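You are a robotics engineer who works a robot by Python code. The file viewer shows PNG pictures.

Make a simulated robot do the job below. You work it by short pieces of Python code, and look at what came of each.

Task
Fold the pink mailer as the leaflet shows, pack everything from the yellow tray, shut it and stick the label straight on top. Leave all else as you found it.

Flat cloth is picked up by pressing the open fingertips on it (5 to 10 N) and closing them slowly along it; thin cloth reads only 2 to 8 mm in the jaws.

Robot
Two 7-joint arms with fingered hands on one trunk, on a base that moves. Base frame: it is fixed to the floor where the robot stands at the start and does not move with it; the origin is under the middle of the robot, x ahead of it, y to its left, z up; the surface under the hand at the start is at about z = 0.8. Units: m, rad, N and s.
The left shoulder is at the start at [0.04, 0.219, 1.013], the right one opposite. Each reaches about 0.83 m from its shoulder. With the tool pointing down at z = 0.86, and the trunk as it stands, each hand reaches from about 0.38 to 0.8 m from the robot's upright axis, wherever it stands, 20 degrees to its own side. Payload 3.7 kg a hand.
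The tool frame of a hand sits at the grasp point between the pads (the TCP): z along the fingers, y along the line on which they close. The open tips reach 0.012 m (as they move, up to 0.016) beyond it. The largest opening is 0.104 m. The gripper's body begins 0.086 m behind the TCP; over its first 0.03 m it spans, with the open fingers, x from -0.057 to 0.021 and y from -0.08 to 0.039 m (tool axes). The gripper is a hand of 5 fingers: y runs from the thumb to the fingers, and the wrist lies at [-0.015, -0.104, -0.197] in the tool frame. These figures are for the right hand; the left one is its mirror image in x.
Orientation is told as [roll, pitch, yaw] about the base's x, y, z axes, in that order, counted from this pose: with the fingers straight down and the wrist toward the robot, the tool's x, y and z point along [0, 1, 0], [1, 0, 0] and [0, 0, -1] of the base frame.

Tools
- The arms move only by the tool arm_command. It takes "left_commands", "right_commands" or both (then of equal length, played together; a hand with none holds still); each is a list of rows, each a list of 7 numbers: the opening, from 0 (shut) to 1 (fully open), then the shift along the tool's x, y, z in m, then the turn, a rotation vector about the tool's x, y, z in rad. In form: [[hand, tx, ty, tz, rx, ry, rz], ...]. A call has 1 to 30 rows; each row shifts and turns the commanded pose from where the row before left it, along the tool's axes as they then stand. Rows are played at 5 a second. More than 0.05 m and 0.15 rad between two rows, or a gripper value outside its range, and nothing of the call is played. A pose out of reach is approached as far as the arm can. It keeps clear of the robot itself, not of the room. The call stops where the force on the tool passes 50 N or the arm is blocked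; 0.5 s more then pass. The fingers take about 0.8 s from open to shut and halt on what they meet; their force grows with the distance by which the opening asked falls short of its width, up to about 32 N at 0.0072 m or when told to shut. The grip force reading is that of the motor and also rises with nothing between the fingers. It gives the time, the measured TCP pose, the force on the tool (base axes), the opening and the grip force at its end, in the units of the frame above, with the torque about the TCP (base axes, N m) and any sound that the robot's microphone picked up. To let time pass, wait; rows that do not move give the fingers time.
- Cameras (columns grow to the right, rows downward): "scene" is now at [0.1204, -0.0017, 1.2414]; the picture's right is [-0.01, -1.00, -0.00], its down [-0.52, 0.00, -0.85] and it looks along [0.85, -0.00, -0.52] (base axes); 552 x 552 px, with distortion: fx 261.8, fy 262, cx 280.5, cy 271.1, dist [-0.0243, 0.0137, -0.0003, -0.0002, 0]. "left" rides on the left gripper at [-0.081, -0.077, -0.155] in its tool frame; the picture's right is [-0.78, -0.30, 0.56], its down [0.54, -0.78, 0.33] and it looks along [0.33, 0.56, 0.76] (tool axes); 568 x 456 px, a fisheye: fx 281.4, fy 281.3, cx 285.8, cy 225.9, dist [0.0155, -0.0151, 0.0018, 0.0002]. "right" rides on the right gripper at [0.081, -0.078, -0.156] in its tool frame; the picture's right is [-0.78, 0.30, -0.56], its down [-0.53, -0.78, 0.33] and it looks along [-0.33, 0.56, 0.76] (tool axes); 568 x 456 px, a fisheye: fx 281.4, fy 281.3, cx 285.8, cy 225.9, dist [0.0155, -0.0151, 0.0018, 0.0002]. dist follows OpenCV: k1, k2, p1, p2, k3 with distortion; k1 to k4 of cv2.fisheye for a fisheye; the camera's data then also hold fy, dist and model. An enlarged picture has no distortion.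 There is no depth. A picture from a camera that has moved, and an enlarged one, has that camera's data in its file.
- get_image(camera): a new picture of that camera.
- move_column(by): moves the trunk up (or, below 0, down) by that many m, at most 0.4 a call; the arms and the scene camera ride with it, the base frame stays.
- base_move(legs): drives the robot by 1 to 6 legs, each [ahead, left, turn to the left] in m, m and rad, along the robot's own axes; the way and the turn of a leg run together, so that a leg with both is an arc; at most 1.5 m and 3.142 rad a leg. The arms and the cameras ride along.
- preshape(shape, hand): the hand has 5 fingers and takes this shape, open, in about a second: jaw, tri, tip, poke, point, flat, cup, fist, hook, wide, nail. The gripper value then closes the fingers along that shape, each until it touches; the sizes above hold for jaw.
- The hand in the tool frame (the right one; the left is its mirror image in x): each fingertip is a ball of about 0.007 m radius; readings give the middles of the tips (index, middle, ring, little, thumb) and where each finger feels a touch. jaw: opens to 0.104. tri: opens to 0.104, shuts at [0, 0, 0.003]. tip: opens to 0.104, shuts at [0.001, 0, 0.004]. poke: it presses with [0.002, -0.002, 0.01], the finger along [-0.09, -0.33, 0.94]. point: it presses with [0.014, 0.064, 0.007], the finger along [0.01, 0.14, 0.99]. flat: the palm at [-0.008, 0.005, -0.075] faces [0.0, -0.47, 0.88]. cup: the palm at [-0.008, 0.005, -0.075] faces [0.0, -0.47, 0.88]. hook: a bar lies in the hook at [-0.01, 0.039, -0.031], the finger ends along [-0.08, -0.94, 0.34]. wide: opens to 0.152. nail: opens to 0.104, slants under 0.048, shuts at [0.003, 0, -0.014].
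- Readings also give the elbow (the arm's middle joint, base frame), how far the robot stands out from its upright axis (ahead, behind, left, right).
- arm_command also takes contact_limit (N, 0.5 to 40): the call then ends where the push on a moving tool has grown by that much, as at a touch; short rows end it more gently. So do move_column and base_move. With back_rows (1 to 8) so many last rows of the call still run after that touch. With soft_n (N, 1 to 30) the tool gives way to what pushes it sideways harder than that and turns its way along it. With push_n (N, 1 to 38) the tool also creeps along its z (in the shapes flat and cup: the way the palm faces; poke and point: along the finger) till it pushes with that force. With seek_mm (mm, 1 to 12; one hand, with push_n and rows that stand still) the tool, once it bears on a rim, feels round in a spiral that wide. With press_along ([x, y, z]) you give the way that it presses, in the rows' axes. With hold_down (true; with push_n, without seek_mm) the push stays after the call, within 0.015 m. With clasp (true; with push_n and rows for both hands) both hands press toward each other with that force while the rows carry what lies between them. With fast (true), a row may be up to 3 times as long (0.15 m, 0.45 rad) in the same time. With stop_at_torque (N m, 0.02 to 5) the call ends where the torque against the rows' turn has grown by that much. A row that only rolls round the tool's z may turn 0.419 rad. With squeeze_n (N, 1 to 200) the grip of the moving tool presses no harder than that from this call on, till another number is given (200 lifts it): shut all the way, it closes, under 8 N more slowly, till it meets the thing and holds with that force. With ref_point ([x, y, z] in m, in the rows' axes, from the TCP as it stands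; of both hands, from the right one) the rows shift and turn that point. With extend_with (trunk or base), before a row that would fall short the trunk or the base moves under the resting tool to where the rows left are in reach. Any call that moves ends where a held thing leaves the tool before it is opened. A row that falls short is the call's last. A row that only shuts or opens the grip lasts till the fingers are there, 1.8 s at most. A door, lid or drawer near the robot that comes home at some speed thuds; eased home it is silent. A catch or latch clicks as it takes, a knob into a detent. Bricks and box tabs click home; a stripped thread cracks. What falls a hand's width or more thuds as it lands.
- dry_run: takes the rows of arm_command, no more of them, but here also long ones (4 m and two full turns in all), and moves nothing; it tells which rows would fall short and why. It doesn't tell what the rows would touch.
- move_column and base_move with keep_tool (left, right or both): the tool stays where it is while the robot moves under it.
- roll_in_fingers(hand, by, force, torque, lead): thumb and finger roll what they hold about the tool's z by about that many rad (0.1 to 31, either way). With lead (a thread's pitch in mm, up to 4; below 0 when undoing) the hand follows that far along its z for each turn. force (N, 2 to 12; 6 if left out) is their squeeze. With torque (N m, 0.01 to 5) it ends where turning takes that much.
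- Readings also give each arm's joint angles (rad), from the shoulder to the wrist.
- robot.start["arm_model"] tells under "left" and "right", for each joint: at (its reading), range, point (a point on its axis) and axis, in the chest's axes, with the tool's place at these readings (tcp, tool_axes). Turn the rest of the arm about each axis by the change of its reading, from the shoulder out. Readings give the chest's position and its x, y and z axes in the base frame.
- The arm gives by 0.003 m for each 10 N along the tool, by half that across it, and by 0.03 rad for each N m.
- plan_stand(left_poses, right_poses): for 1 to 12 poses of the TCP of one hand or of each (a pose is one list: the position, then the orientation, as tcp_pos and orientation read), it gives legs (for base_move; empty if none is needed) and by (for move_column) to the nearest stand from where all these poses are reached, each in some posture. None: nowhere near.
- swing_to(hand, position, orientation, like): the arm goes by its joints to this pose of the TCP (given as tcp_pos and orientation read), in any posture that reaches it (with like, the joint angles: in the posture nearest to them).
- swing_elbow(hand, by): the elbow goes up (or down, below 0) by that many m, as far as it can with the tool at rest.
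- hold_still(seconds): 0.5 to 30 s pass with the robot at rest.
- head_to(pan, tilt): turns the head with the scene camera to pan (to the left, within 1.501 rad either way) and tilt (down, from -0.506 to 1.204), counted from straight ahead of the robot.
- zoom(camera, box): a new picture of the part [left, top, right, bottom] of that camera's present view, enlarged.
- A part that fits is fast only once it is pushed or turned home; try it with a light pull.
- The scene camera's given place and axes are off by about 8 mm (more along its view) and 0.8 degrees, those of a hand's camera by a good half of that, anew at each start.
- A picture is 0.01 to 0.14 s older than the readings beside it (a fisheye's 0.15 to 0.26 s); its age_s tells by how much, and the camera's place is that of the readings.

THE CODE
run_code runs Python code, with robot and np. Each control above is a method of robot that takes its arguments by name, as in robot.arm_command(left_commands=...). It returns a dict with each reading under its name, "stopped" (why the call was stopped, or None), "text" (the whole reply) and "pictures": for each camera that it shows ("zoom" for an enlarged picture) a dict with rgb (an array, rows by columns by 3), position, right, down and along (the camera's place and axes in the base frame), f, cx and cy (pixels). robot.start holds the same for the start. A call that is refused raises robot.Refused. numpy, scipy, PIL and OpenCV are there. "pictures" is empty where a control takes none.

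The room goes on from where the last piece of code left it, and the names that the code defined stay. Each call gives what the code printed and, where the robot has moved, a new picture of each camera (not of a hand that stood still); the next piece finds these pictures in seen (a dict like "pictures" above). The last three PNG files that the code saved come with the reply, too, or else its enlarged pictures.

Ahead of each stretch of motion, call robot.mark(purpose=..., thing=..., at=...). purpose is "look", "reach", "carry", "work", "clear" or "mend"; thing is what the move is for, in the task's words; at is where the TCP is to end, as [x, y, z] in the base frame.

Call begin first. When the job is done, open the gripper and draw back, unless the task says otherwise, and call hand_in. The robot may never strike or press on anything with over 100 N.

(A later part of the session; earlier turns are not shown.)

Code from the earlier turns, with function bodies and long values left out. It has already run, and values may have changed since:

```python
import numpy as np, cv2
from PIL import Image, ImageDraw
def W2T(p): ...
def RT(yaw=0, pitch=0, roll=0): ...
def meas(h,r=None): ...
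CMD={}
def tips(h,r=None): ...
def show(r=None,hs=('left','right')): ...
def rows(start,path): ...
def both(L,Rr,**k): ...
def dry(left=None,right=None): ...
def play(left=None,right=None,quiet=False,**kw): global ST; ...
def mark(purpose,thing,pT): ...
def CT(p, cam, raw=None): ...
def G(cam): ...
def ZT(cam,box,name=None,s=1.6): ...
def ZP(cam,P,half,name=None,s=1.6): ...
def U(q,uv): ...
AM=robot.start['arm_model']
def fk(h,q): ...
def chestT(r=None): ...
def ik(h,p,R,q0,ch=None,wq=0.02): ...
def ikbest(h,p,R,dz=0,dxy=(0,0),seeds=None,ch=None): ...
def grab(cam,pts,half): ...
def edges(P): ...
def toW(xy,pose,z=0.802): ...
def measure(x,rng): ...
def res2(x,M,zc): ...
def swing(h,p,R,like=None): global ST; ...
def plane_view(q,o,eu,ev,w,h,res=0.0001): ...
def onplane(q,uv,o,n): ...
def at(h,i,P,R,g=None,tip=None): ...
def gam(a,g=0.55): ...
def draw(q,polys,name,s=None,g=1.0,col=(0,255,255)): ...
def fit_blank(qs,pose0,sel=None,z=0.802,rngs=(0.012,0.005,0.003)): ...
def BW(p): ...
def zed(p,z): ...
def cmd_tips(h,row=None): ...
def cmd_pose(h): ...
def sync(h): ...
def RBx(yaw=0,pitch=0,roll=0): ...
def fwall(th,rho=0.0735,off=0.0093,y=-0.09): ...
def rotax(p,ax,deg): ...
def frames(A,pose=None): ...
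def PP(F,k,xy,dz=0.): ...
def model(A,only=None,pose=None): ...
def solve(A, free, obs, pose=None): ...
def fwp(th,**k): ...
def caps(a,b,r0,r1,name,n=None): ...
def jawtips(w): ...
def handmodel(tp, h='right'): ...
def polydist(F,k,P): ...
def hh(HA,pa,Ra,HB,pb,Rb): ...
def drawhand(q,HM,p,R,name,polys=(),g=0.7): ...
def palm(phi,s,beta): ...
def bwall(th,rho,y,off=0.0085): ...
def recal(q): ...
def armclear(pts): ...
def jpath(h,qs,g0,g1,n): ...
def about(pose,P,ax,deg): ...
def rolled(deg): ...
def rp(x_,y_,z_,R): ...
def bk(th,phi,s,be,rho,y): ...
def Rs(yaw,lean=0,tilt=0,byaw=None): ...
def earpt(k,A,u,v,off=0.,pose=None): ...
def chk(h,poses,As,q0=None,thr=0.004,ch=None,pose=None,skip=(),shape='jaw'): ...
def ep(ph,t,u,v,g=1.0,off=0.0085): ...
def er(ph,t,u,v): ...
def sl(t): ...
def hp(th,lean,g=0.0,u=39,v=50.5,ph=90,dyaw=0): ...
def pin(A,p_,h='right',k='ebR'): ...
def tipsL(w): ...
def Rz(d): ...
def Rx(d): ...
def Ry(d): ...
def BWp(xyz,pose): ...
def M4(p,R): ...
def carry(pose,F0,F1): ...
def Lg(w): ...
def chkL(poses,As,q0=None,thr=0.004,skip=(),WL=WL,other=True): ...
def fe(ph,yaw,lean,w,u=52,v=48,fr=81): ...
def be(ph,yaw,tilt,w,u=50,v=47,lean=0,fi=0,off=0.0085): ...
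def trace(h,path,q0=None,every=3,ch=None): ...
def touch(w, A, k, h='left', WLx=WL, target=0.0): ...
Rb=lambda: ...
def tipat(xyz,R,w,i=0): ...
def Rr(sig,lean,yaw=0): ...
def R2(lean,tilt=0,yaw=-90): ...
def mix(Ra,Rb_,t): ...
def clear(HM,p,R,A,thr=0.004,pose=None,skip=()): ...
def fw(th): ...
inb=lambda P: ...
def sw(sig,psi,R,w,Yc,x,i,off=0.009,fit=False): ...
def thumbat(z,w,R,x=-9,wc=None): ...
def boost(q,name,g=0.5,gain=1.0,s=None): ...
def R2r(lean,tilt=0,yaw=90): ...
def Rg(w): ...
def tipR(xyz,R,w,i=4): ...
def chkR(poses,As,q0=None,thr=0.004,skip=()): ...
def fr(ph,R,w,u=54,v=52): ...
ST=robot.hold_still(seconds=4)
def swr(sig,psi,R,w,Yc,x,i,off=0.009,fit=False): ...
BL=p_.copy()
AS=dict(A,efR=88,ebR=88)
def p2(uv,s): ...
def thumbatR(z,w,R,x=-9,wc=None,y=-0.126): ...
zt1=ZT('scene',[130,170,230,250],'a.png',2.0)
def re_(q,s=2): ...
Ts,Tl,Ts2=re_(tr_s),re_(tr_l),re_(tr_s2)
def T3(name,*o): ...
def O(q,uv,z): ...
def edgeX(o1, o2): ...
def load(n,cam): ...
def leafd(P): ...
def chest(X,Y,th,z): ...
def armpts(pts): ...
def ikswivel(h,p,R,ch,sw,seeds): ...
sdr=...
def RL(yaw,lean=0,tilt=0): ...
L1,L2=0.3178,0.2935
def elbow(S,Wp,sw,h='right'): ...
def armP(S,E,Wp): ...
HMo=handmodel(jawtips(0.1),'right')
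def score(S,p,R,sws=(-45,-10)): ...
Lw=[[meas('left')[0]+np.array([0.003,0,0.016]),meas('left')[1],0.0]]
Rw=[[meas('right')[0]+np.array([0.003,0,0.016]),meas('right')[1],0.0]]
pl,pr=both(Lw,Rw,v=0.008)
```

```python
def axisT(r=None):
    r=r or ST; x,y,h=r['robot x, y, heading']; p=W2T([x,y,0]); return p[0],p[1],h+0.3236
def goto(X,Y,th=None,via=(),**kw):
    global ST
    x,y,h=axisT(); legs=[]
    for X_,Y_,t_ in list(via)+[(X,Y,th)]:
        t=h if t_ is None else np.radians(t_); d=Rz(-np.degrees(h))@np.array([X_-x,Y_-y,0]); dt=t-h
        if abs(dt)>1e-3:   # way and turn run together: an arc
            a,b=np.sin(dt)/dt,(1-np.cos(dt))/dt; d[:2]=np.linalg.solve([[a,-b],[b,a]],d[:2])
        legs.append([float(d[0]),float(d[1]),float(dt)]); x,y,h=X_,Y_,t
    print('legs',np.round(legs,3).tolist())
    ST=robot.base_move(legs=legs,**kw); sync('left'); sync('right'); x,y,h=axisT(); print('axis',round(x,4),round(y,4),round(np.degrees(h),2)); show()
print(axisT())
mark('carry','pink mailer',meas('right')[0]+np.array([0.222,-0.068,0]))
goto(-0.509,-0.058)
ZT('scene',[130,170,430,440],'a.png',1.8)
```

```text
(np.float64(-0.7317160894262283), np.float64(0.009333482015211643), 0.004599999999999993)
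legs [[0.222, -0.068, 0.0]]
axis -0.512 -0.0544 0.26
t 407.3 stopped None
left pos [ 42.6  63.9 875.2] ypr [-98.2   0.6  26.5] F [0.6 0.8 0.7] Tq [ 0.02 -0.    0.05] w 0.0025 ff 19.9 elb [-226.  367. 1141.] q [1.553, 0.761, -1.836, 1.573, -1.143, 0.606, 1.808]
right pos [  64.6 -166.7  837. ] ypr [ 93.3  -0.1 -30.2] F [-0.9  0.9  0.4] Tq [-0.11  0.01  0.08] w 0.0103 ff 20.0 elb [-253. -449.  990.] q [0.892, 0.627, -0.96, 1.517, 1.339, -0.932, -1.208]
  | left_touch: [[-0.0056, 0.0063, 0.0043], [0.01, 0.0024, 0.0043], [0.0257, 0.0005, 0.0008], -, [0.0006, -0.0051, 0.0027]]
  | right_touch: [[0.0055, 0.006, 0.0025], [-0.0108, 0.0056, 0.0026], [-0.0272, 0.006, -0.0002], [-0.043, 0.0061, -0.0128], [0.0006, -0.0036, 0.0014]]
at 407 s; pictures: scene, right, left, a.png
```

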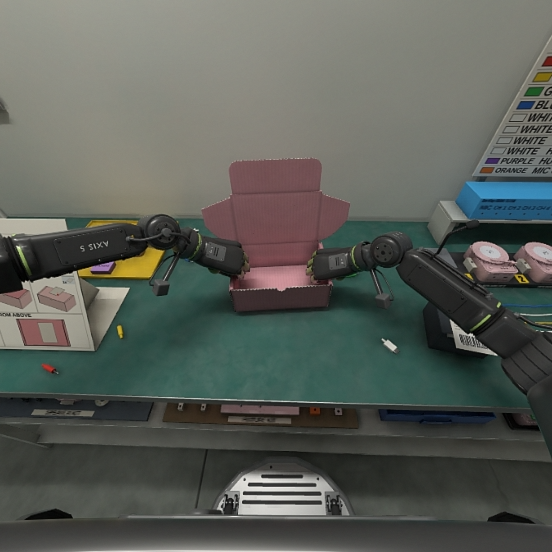

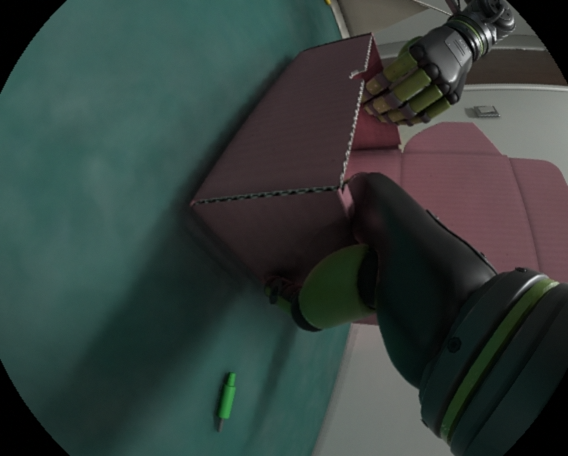

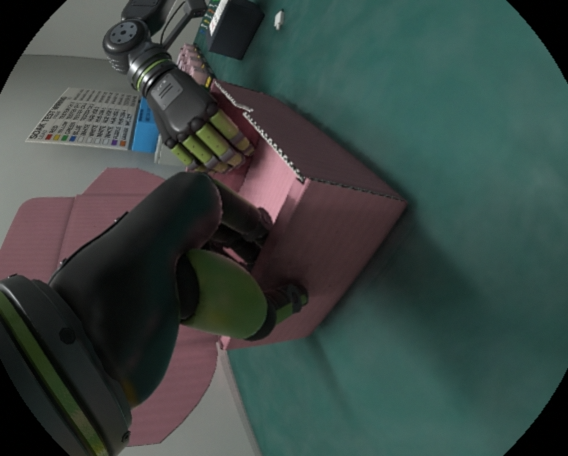

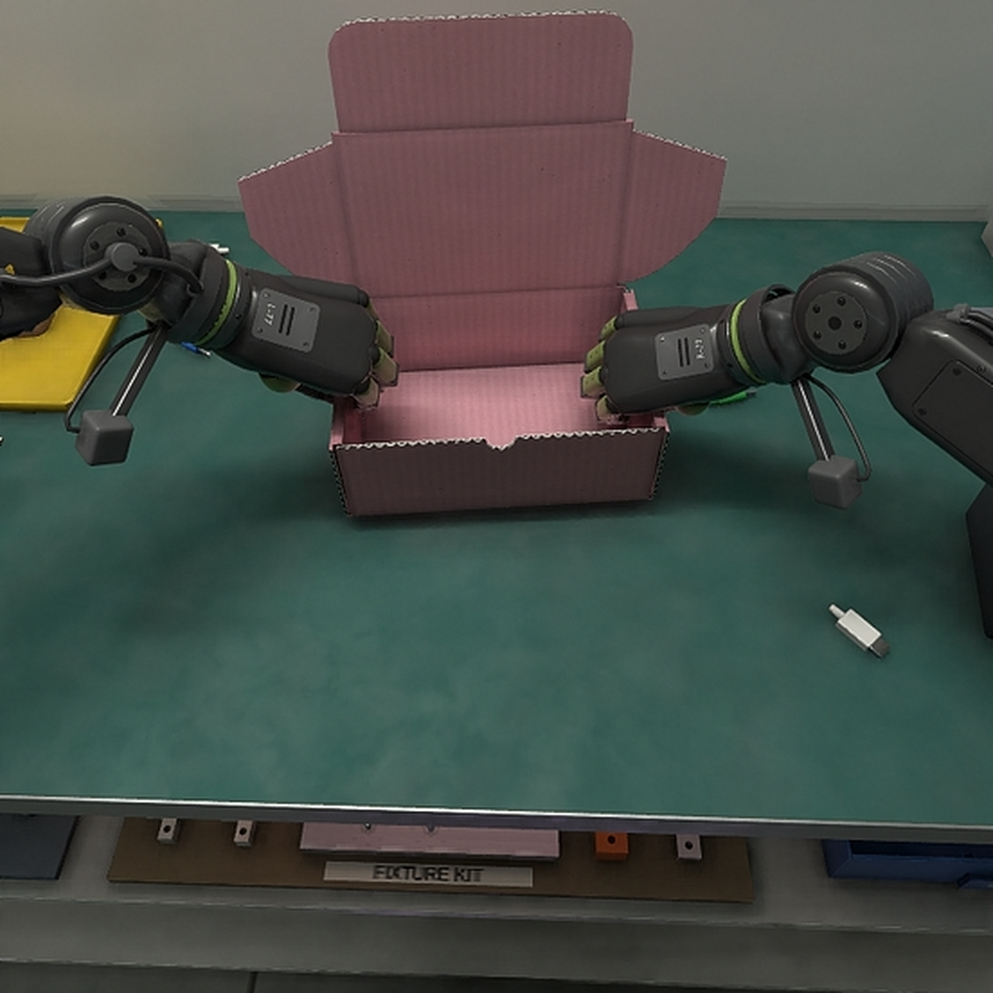

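```python
cl,cr=CMD['left'],CMD['right']
Lw=[[cl[0]+[0.020,0,-0.006],cl[1],0.0],[cl[0]+[0.024,0,-0.0175],cl[1],0.0,0.005]]
Rw=[[cr[0]+[0.020,0,-0.006],cr[1],0.0],[cr[0]+[0.024,0,-0.0175],cr[1],0.0,0.005]]
pl,pr=both(Lw,Rw,v=0.012)
mark('carry','pink mailer',pr[-1][0])
play(left=pl,right=pr)
cl,cr=CMD['left'],CMD['right']
Lc=[[cl[0]+[0,0,0.002],cl[1],Lg(0.032),0.002],[cl[0]+[-0.012,0,0.06],cl[1],Lg(0.036),0.03],[np.array([-0.04,0.13,0.96]),RT(-70,-15,15),Lg(0.03)],[np.array([-0.16,0.25,0.975]),RT(-25,-35,10),Lg(0.02)]]
Rc=[[cr[0]+[0,0,0.003],cr[1],Rg(0.036),0.003],[cr[0]+[-0.015,0,0.10],cr[1],Rg(0.04),0.04],[np.array([-0.04,-0.30,1.02]),RL(70,20),Rg(0.06)],[np.array([-0.20,-0.50,1.07]),RL(45,10),Rg(0.1)]]
pl,pr=both(Lc,Rc,v=0.045,w=0.14)
print(len(pl)); trace('left',pl,every=4); trace('right',pr,every=4)
print(dry(pl,pr))
```

```text
t 408.6 stopped None
left pos [ 67.2  62.9 859.4] ypr [-97.9   0.3  26.6] F [ 2.8 -1.8  4.2] Tq [-0.08 -0.01  0.19] w 0.0019 ff 20.1 elb [-216.  351. 1127.] q [1.489, 0.7, -1.789, 1.433, -1.089, 0.63, 1.703]
right pos [  89.3 -168.5  820.7] ypr [ 93.4   0.  -29.9] F [0.2 0.3 2.5] Tq [-0.12  0.27  0.08] w 0.0104 ff 19.9 elb [-239. -427.  984.] q [0.909, 0.555, -0.956, 1.36, 1.379, -0.927, -1.321]
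  | left_touch: [[-0.0107, 0.0064, 0.0048], [0.01, 0.0027, 0.0037], [0.0262, -0.0015, -0.0006], -, [-0.0003, -0.006, 0.0023]]
  | right_touch: [[0.0058, 0.0065, 0.0029], [-0.0118, 0.0067, 0.003], [-0.0268, 0.0061, 0.0001], [-0.0427, 0.0059, -0.0126], [-0.0011, -0.0035, 0.0009]]
  | left joints allow a turn about the tool's z of: [4.363, -0.349]
  | right joints allow a turn about the tool's z of: [1.745, -2.443]
15
0 [ 67.  63. 859.] [ 1.49  0.7  -1.79  1.43 -1.09  0.63  1.7 ] e0 [-213.  351. 1125.] []
4 [ 32.  75. 937.] [ 1.68  0.86 -1.84  1.69 -1.14  0.6   2.04] e0 [-246.  390. 1169.] []
8 [-55. 143. 963.] [ 1.81  1.32 -1.96  2.13 -1.46  0.42  2.66] e0 [-371.  465. 1166.] []
10 [-92. 176. 969.] [ 2.39  1.59 -2.57  2.32 -1.82  0.36  3.  ] e5 [-452.  480. 1142.] []
11 [-110.  194.  972.] [ 2.46  1.85 -2.57  2.4  -1.91  0.51  3.  ] e6 [-503.  470. 1079.] []
12 [-127.  212.  973.] [ 2.57  2.14 -2.57  2.49 -2.01  0.71  3.  ] e1 [-541.  435. 1005.] []
13 [-144.  231.  975.] [ 2.44  2.26 -2.44  2.51 -1.99  0.67  2.98] e6 [-580.  416.  995.] []
14 [-160.  250.  975.] [ 2.26  2.33 -2.32  2.51 -1.95  0.54  2.95] e14 [-618.  403. 1008.] []
0 [  87. -169.  822.] [ 0.9   0.56 -0.95  1.37  1.38 -0.92 -1.32] e0 [-243. -432.  989.] []
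4 [  57. -180.  948.] [ 1.06  0.69 -0.9   1.66  1.36 -1.13 -0.93] e0 [-238. -465. 1038.] []
8 [ -47. -308. 1023.] [ 1.05  1.16 -0.72  2.02  1.55 -1.27 -0.54] e0 [-338. -561. 1095.] []
12 [-147. -433. 1063.] [ 1.05  1.79 -0.75  2.1   2.   -1.11 -0.64] e0 [-507. -588. 1192.] []
14 [-200. -500. 1070.] [ 1.15  2.03 -0.91  2.03  2.17 -1.14 -0.8 ] e0 [-576. -567. 1215.] []
left hand would fall short: row 14, 15 (row 14: joint 4 at its end (1 is at the shoulder); short by 0.012 m and 0.052 rad; the last pose is in reach with the trunk moved by 0.05 m; with extend_with the robot looks for a place from which the rows are in reach)
left fingertips at the last pose, as now bent (base frame): [[0.57, 0.168, 0.976], [0.581, 0.185, 0.977], [0.587, 0.201, 0.981], [0.589, 0.216, 0.993], [0.563, 0.185, 0.967]]
right fingertips at the last pose, as now bent (base frame): [[0.299, -0.507, 1.066], [0.307, -0.521, 1.069], [0.315, -0.534, 1.075], [0.32, -0.547, 1.091], [0.286, -0.521, 1.069]]
at 409 s; pictures: scene, right, left
```

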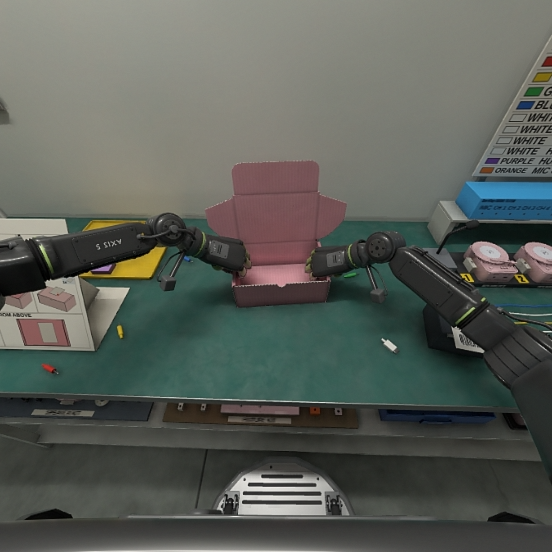

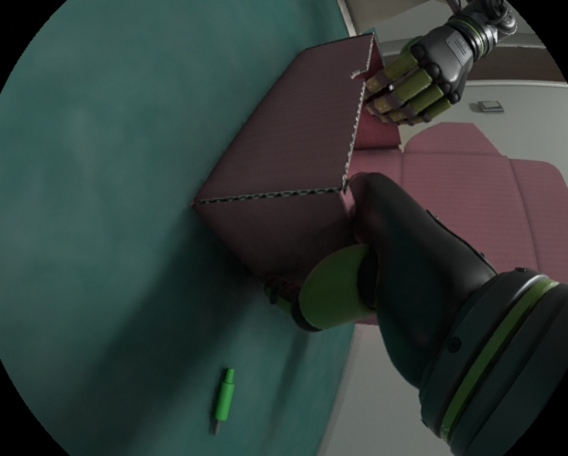

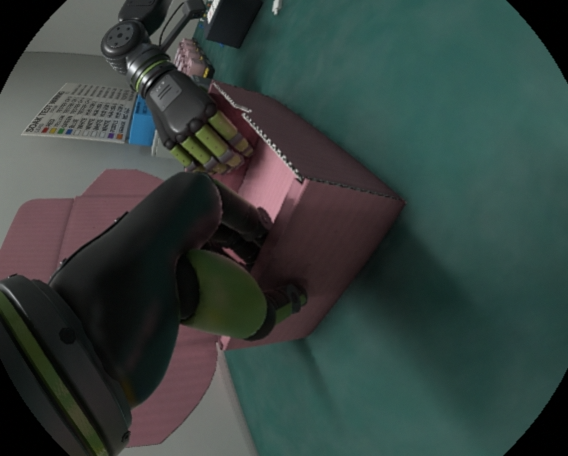

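```python
Lc=[[cl[0]+[0,0,0.002],cl[1],Lg(0.032),0.002],[cl[0]+[-0.012,0,0.07],cl[1],Lg(0.036),0.035],[np.array([-0.02,0.04,1.0]),RT(-98,-8,27),Lg(0.03)],[np.array([-0.10,0.01,1.07]),RT(-98,-20,27),Lg(0.02)]]
Rc=[[cr[0]+[0,0,0.003],cr[1],Rg(0.036),0.003],[cr[0]+[-0.015,0,0.10],cr[1],Rg(0.04),0.04],[np.array([-0.04,-0.30,0.99]),RL(70,20),Rg(0.06)],[np.array([-0.19,-0.50,1.02]),RL(45,10),Rg(0.1)]]
pl,pr=both(Lc,Rc,v=0.045,w=0.14)
print(len(pl)); trace('left',pl,every=4); trace('right',pr,every=4)
print(dry(pl,pr))
```

```text
15
0 [ 67.  63. 858.] [ 1.49  0.7  -1.79  1.43 -1.09  0.63  1.7 ] e0 [-213.  351. 1124.] []
4 [ 59.  63. 914.] [ 1.61  0.74 -1.8   1.52 -1.1   0.69  1.8 ] e0 [-220.  362. 1155.] []
8 [  4.  48. 980.] [ 1.73  0.88 -1.78  1.79 -1.1   0.67  1.98] e0 [-252.  394. 1180.] []
12 [ -66.   24. 1041.] [ 1.82  1.02 -1.73  2.06 -1.07  0.59  2.16] e0 [-288.  422. 1193.] []
14 [-100.   10. 1070.] [ 1.86  1.07 -1.71  2.18 -1.05  0.53  2.26] e0 [-304.  431. 1197.] []
0 [  87. -169.  821.] [ 0.9   0.56 -0.95  1.37  1.38 -0.92 -1.32] e0 [-243. -432.  988.] []
4 [  59. -178.  939.] [ 1.05  0.68 -0.91  1.65  1.35 -1.12 -0.96] e0 [-238. -463. 1034.] []
8 [ -47. -309.  992.] [ 0.97  1.18 -0.74  2.04  1.51 -1.19 -0.56] e0 [-348. -564. 1088.] []
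12 [-142. -434. 1016.] [ 0.94  1.82 -0.83  2.13  1.97 -0.93 -0.7 ] e0 [-511. -587. 1200.] []
14 [-190. -500. 1020.] [ 1.04  2.03 -1.01  2.06  2.16 -0.95 -0.88] e0 [-571. -567. 1225.] []
every row is in reach
left fingertips at the last pose, as now bent (base frame): [[0.538, -0.072, 1.065], [0.557, -0.075, 1.073], [0.571, -0.075, 1.083], [0.581, -0.072, 1.1], [0.553, -0.057, 1.063]]
right fingertips at the last pose, as now bent (base frame): [[0.308, -0.51, 1.016], [0.317, -0.524, 1.019], [0.324, -0.538, 1.025], [0.33, -0.55, 1.04], [0.295, -0.524, 1.019]]
at 409 s; pictures: scene
```

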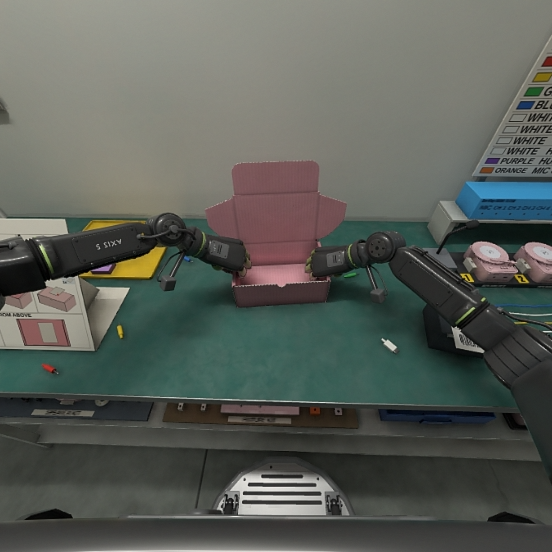

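```python
mark('clear','pink mailer',pr[-1][0])
play(left=pl,right=pr)
zt2=ZT('scene',[55,205,175,300],'a.png',2.0)
zb=ZT('scene',[190,150,370,320],'b.png',2.0)
gr2=G('right')
```

```text
t 413.4 stopped None
left pos [-100.3   10.1 1070.9] ypr [-98.  -19.9  27. ] F [-0.5 -0.1 -0.3] Tq [ 0.01 -0.02  0.01] w 0.0201 ff 0.0 elb [-304.  433. 1193.] q [1.838, 1.072, -1.676, 2.166, -1.051, 0.552, 2.253]
right pos [-187.5 -497.8 1020.5] ypr [ 45.1   0.2 -10. ] F [-0.5  0.5  0.7] Tq [-0.04 -0.03 -0.01] w 0.0939 ff 0.1 elb [-566. -563. 1241.] q [0.929, 2.049, -0.935, 2.061, 2.203, -0.902, -0.895]
  | left joints allow a turn about the tool's z of: [4.189, -0.175]
  | right joints allow a turn about the tool's z of: [0.524, -1.396]
at 415 s; pictures: scene, right, left, a.png, b.png
```

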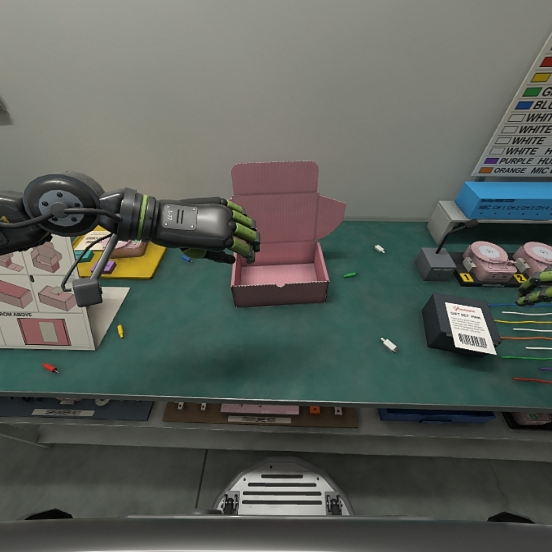

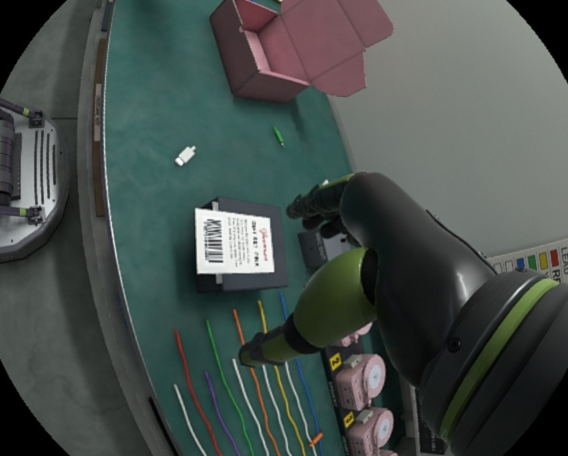

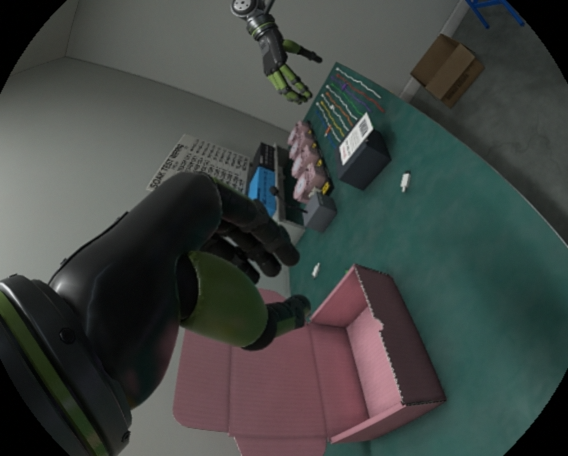

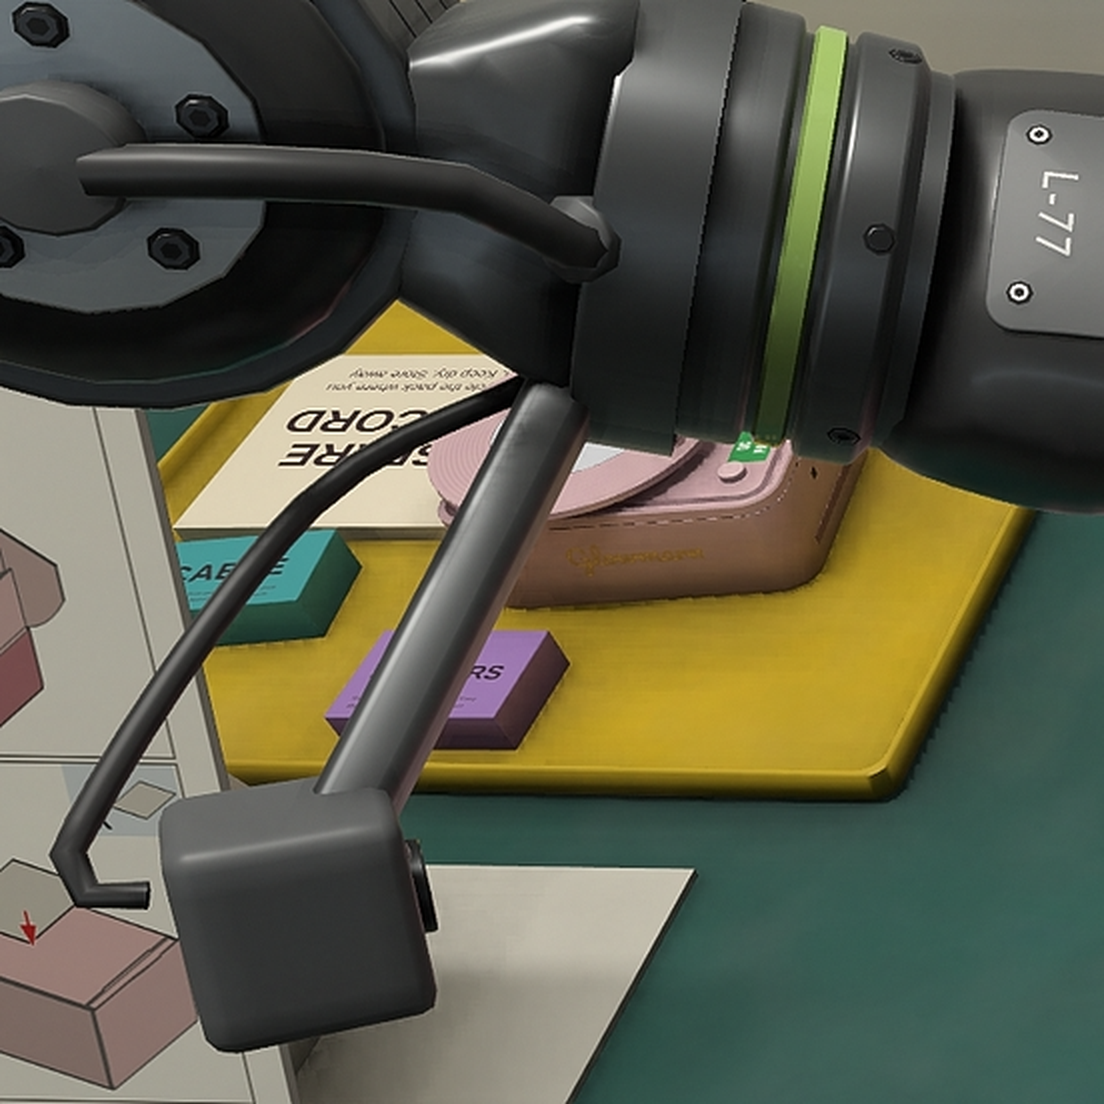

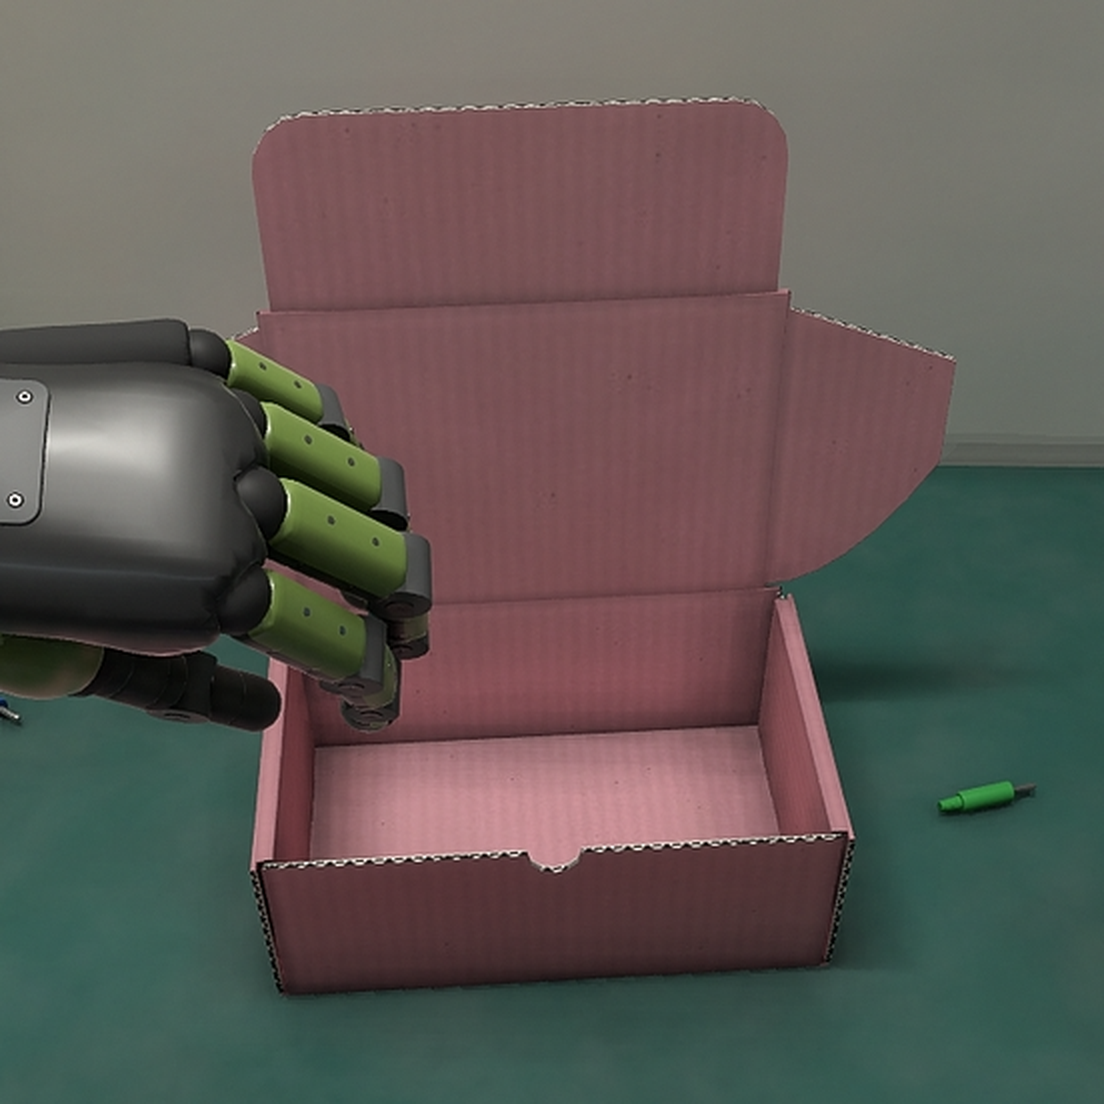

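```python
zb['s']=2.0; zt2['s']=2.0
obs=[(zb,(282,993),'base',(-75.4,118.5)),(zb,(830,966),'base',(-75.4,-118.5)),(zb,(251,868),'owL',(-75.4,202)),(zb,(855,838),'owR',(-75.4,-202)),
     (zb,(258,313),'lid',(299.5,106.6)),(zb,(790,292),'lid',(299.5,-106.6)),(zb,(955,359),'wR',(268.4,-180.5)),(zb,(779,587),'back',(157,-109))]
AS,BL_=solve(dict(AS,lid=0),['x','y','yaw','back','lid'],obs,pose=[0.075,-0.055,0.06]); BL[:]=BL_
print('usb bottom',O(zt2,(323,636),0.8025),O(zt2,(361,569),0.8025))
for z in (0.816,0.819,0.822): print(z,'usb top',O(zt2,(300,599),z),O(zt2,(336,529),z))
print('record top',[O(zt2,u,0.807).tolist() for u in ((174,526),(322,355))],'bottom',O(zt2,(182,538),0.8025))
print('stickers',[O(zt2,u,0.8025).tolist() for u in ((517,749),(569,663))],[O(zt2,u,0.8165).tolist() for u in ((500,717),(550,632),(325,717))])
print('tray corner',O(zt2,(880,770),0.8084))
T3('knob',(zt2,(731,470)),(Tl,(555,474)),(Ts,(594,455)))
zlab_r=ZT('right',[180,180,310,310],'a.png',1.8)
zlab_s=ZT('scene',[415,280,510,375],'b.png',1.8)
zlf=ZT('scene',[0,285,100,360],'c.png',2.0)
```

```text
{'x': 73.4, 'y': -51.0, 'yaw': 3.6, 'back': 85.8, 'lid': -3.1} res mm [0.6 0.3 2.  1.2 2.4 0.5 1.3 4. ]
usb bottom [160.5 536.5 802.5] [193.8 540.2 802.5]
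0.816 usb top [164.5 539.  816. ] [199.6 544.6 816. ]
0.819 usb top [161.3 535.7 819. ] [196.3 541.3 819. ]
0.822 usb top [158.2 532.4 822. ] [192.9 538.  822. ]
record top [[211.4, 613.0, 807.0], [308.7, 610.3, 807.0]] bottom [210.1 612.1 802.5]
stickers [[108.1, 446.5, 802.5], [147.3, 446.8, 802.5]] [[109.1, 445.6, 816.5], [147.9, 446.8, 816.5], [109.2, 502.0, 816.5]]
tray corner [ 93.3 321.1 808.4]
knob [198.8 395.6 843.2] [0.2 0.3 0.2]
at 420 s; pictures: a.png, b.png, c.png
```

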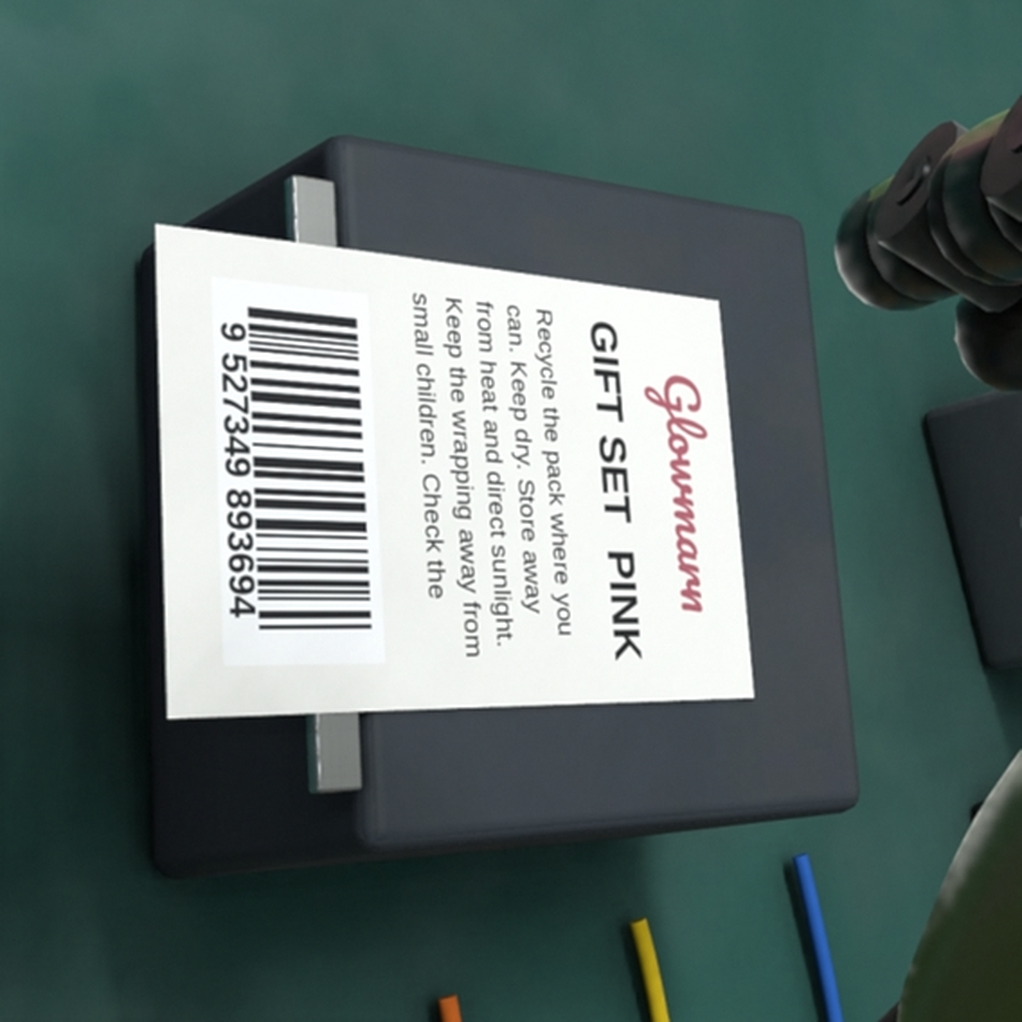

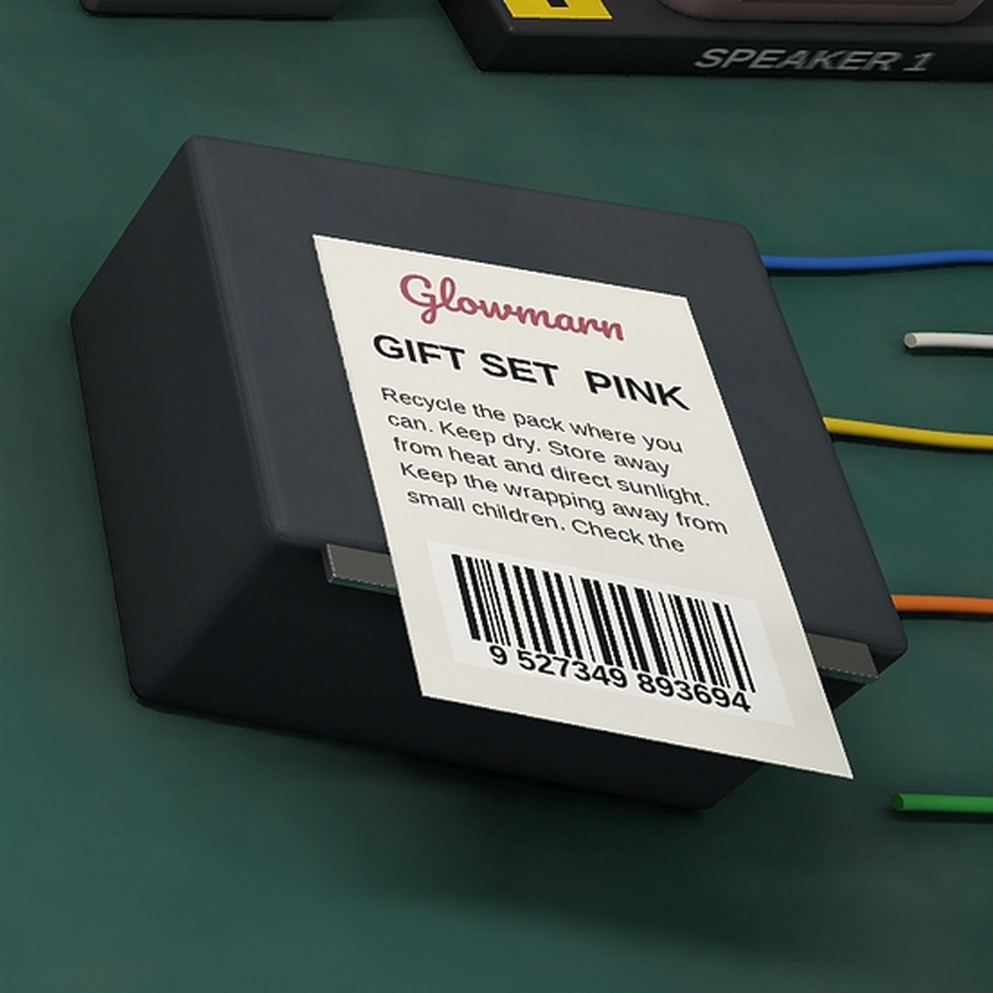

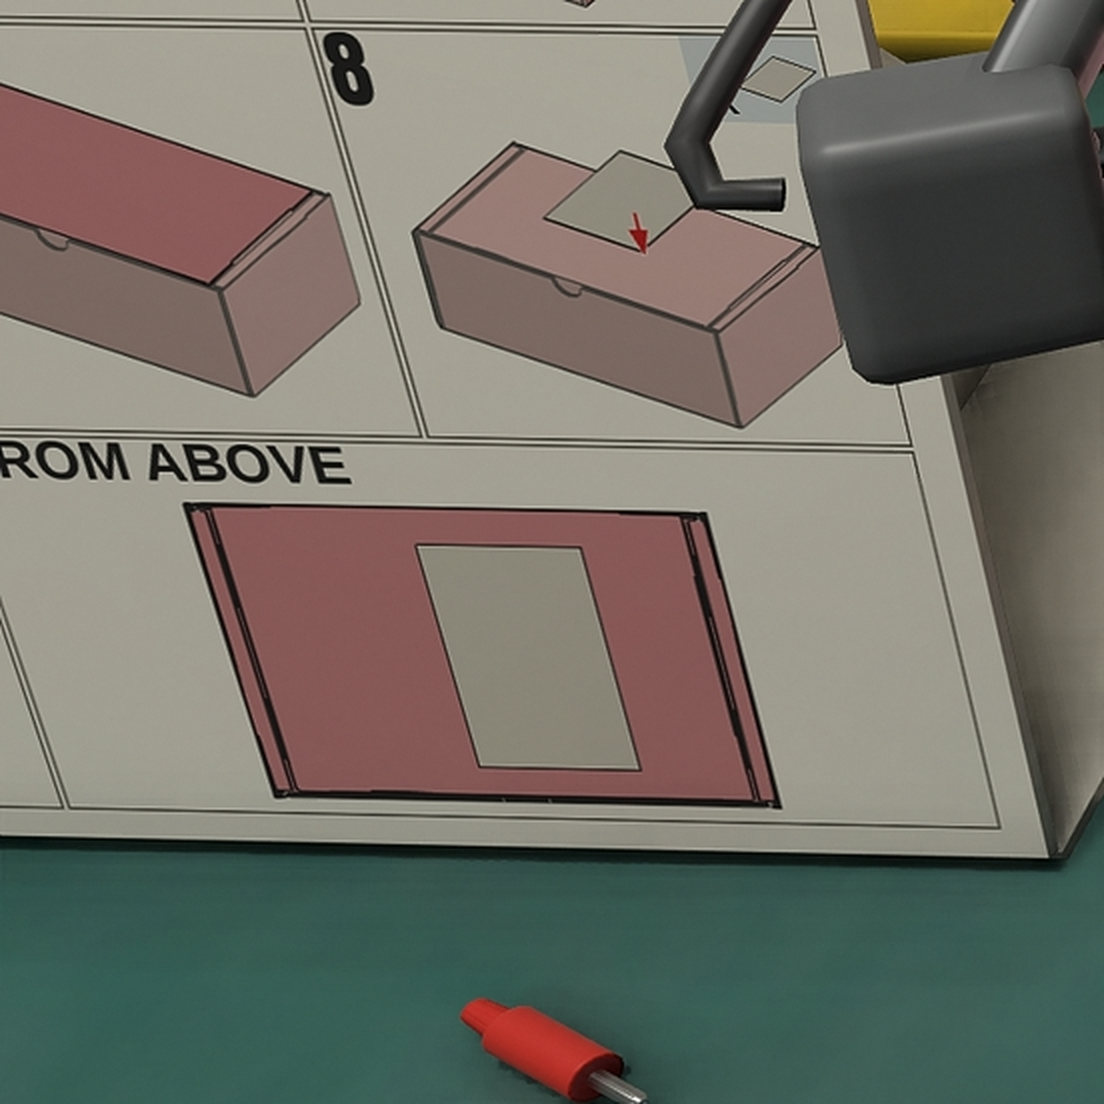

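```python
LAB=np.array([T3(n,(zlab_r,a),(zlab_s,b)) for n,a,b in (('far left',(718,301),(313,235)),('far right',(753,698),(686,297)),('near right',(167,718),(853,778)),('near left',(155,224),(423,696)))])
print('sides',np.linalg.norm(np.roll(LAB,-1,0)-LAB,axis=1))
T3('bar left near',(zlab_r,(290,177)),(zlab_s,(332,577))); T3('bar right near',(zlab_r,(318,790)),(zlab_s,(877,672)))
Hh=cv2.getPerspectiveTransform(np.float32([(185,503),(707,513),(781,808),(276,796)]),np.float32([(75.4,118.5),(75.4,-118.5),(-75.4,-118.5),(-75.4,118.5)]))
LT_=cv2.perspectiveTransform(np.float32([[(415,545),(581,548),(641,770),(479,767)]]),Hh)[0]; print(LT_.round(1),LT_.mean(0))
gr2['s']=2
im=Image.fromarray(gam(gr2['rgb'],0.7)); im=im.resize((im.width*2,im.height*2),Image.LANCZOS); im.save('a.png')
gs2=G('scene'); gs2['s']=2
im=Image.fromarray(gam(gs2['rgb'],0.6)); im=im.resize((im.width*2,im.height*2),Image.LANCZOS); im.save('b.png')
```

```text
far left [ -48.1 -437.   873.6] [0.3 0.3]
far right [ -65.  -511.3  873.5] [0.2 0.2]
near right [-176.3 -485.3  872.6] [0. 0.]
near left [-159.3 -411.1  872.7] [0.1 0.1]
sides [0.07624331 0.11432316 0.07613174 0.11421986]
bar left near [-133.  -405.2  871.9] [0. 0.]
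bar right near [-154.7 -502.4  872.6] [0.5 0.5]
[[ 56.6  18.5]
 [ 56.7 -57.1]
 [-57.  -57.5]
 [-57.4  18.2]] [ -0.26926422 -19.482603  ]
at 422 s; pictures: a.png, b.png
```

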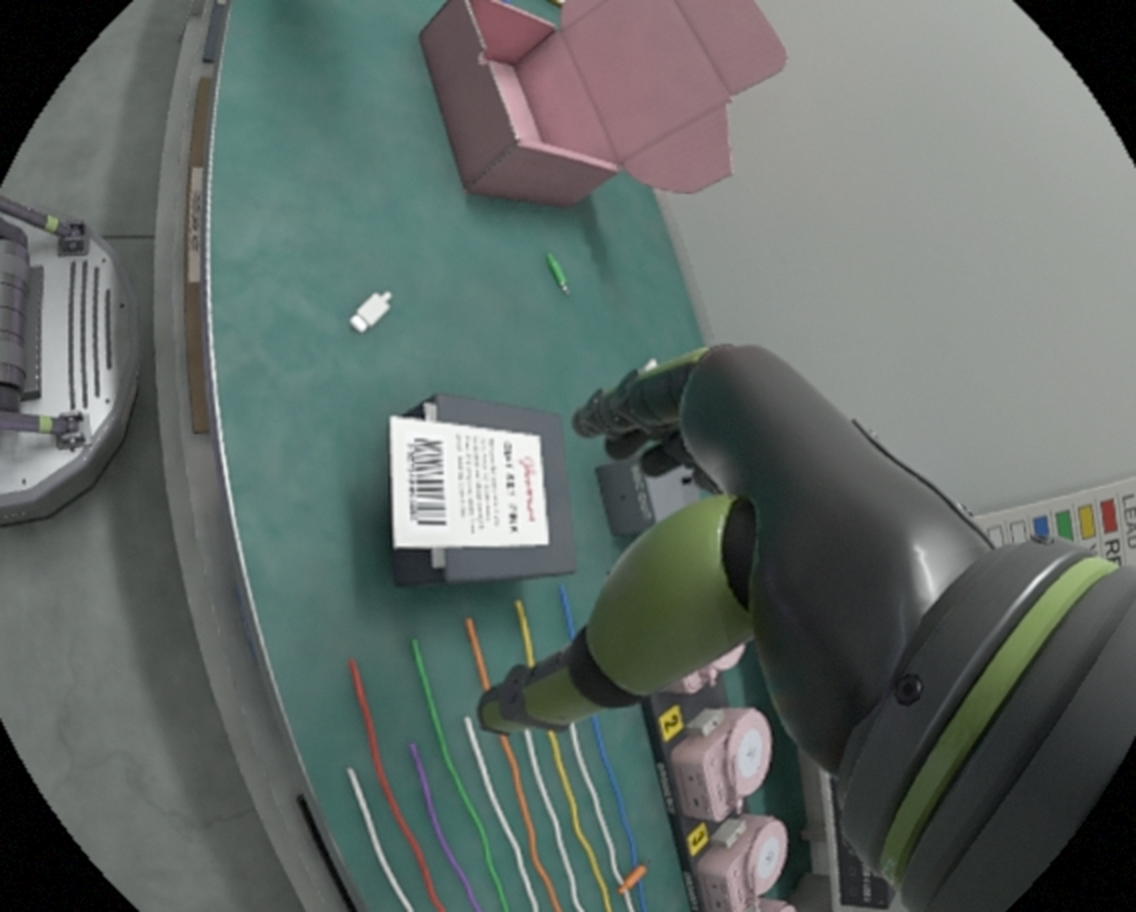

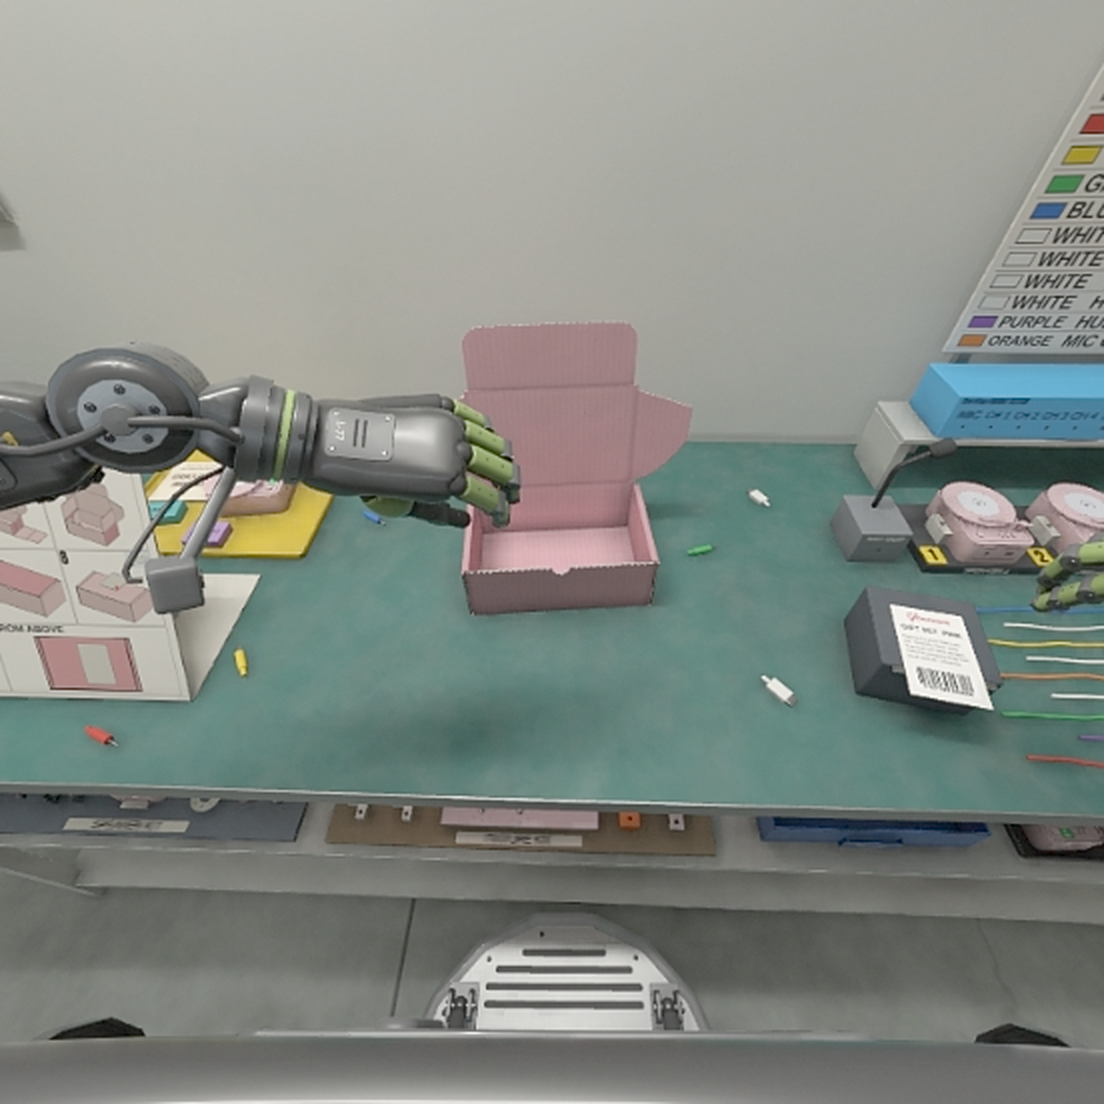

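```python
T3('screw',(gs2,(542,934)),(gr2,(122,305))); T3('screw r',(gs2,(636,957)),(gr2,(111,401)))
ax_=np.array(axisT()[:2])
for z in (0.10,0.2):
    o=[]
    for uv in ((140,320),(139,375),(123,435),(92,485),(50,517),(0,526)):
        p=O(gr2,uv,z)[:2]/1000-ax_; o.append((round(np.degrees(np.arctan2(p[1],p[0]))),round(np.linalg.norm(p),3)))
    print(z,o)
for z in (0.08,0.11): print('shelf edge',z,O(gr2,(156,320),z),O(gs2,(560,906),z),O(gs2,(200,891),z))
```

```text
screw [-286.2  -18.6  243.6] [0. 0.]
screw r [-314.6 -179.   237.7] [2.2 2.2]
0.1 [(15, np.float64(0.278)), (-8, np.float64(0.263)), (-34, np.float64(0.261)), (-57, np.float64(0.267)), (-78, np.float64(0.27)), (-99, np.float64(0.267))]
0.2 [(6, np.float64(0.262)), (-16, np.float64(0.264)), (-38, np.float64(0.275)), (-58, np.float64(0.285)), (-76, np.float64(0.288)), (-94, np.float64(0.28))]
shelf edge 0.08 [-208.9   26.2   80. ] [-221.2  -48.    80. ] [-199.   705.6   80. ]
shelf edge 0.11 [-212.1   12.2  110. ] [-225.6  -48.3  110. ] [-203.9  687.7  110. ]
at 422 s; pictures: none, as the robot has not moved
```

```python
print('usb edges',O(zt2,(178,540),0.8205),O(zt2,(336,529),0.8205),O(zt2,(300,599),0.8205),O(zt2,(190,615),0.8205),'C',O(zt2,(180,575),0.8205),'E',O(zt2,(288,567),0.8205))
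# speaker: rim of the body, platter
for n,o in (('plat centre',((Ts,(421,403)),(Ts2,(407,437)),(zt1,(354,441)))),):
    T3(n,*o)
for z in (0.841,):
    print('body top',[O(Ts,u,z).tolist() for u in ((258,505),(300,521),(590,497),(632,478),(700,335),(680,321),(570,326))])
    print('body top2',[O(Ts2,u,z).tolist() for u in ((251,490),(275,513),(560,578),(600,568),(673,440),(655,424))])
print('platter',[O(Ts,u,0.848).tolist() for u in ((250,450),(360,508),(585,385),(480,313))])
print('bottom',[O(Ts,u,0.8025).tolist() for u in ((330,614),(630,595),(680,570),(730,440))])
```

```text
usb edges [189.1 591.3 820.5] [194.6 539.7 820.5] [159.7 534.  820.5] [152.2 566.8 820.5] C [171.6 580.9 820.5] E [175.4 546.3 820.5]
plat centre [221.1 456.3 845.2] [0.2 0.4 0.2]
body top [[179.5, 486.2, 841.0], [172.5, 470.5, 841.0], [182.5, 390.6, 841.0], [190.9, 381.6, 841.0], [259.8, 386.8, 841.0], [267.1, 395.8, 841.0], [264.7, 429.8, 841.0]]
body top2 [[179.4, 486.8, 841.0], [172.6, 474.0, 841.0], [183.8, 383.9, 841.0], [193.6, 376.0, 841.0], [263.5, 387.4, 841.0], [268.9, 396.3, 841.0]]
platter [[196.0, 494.6, 848.0], [169.9, 449.9, 848.0], [226.0, 407.7, 848.0], [262.4, 455.4, 848.0]]
bottom [[175.1, 474.9, 802.5], [182.8, 388.6, 802.5], [193.7, 377.7, 802.5], [254.9, 384.4, 802.5]]
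at 422 s; pictures: none, as the robot has not moved
```

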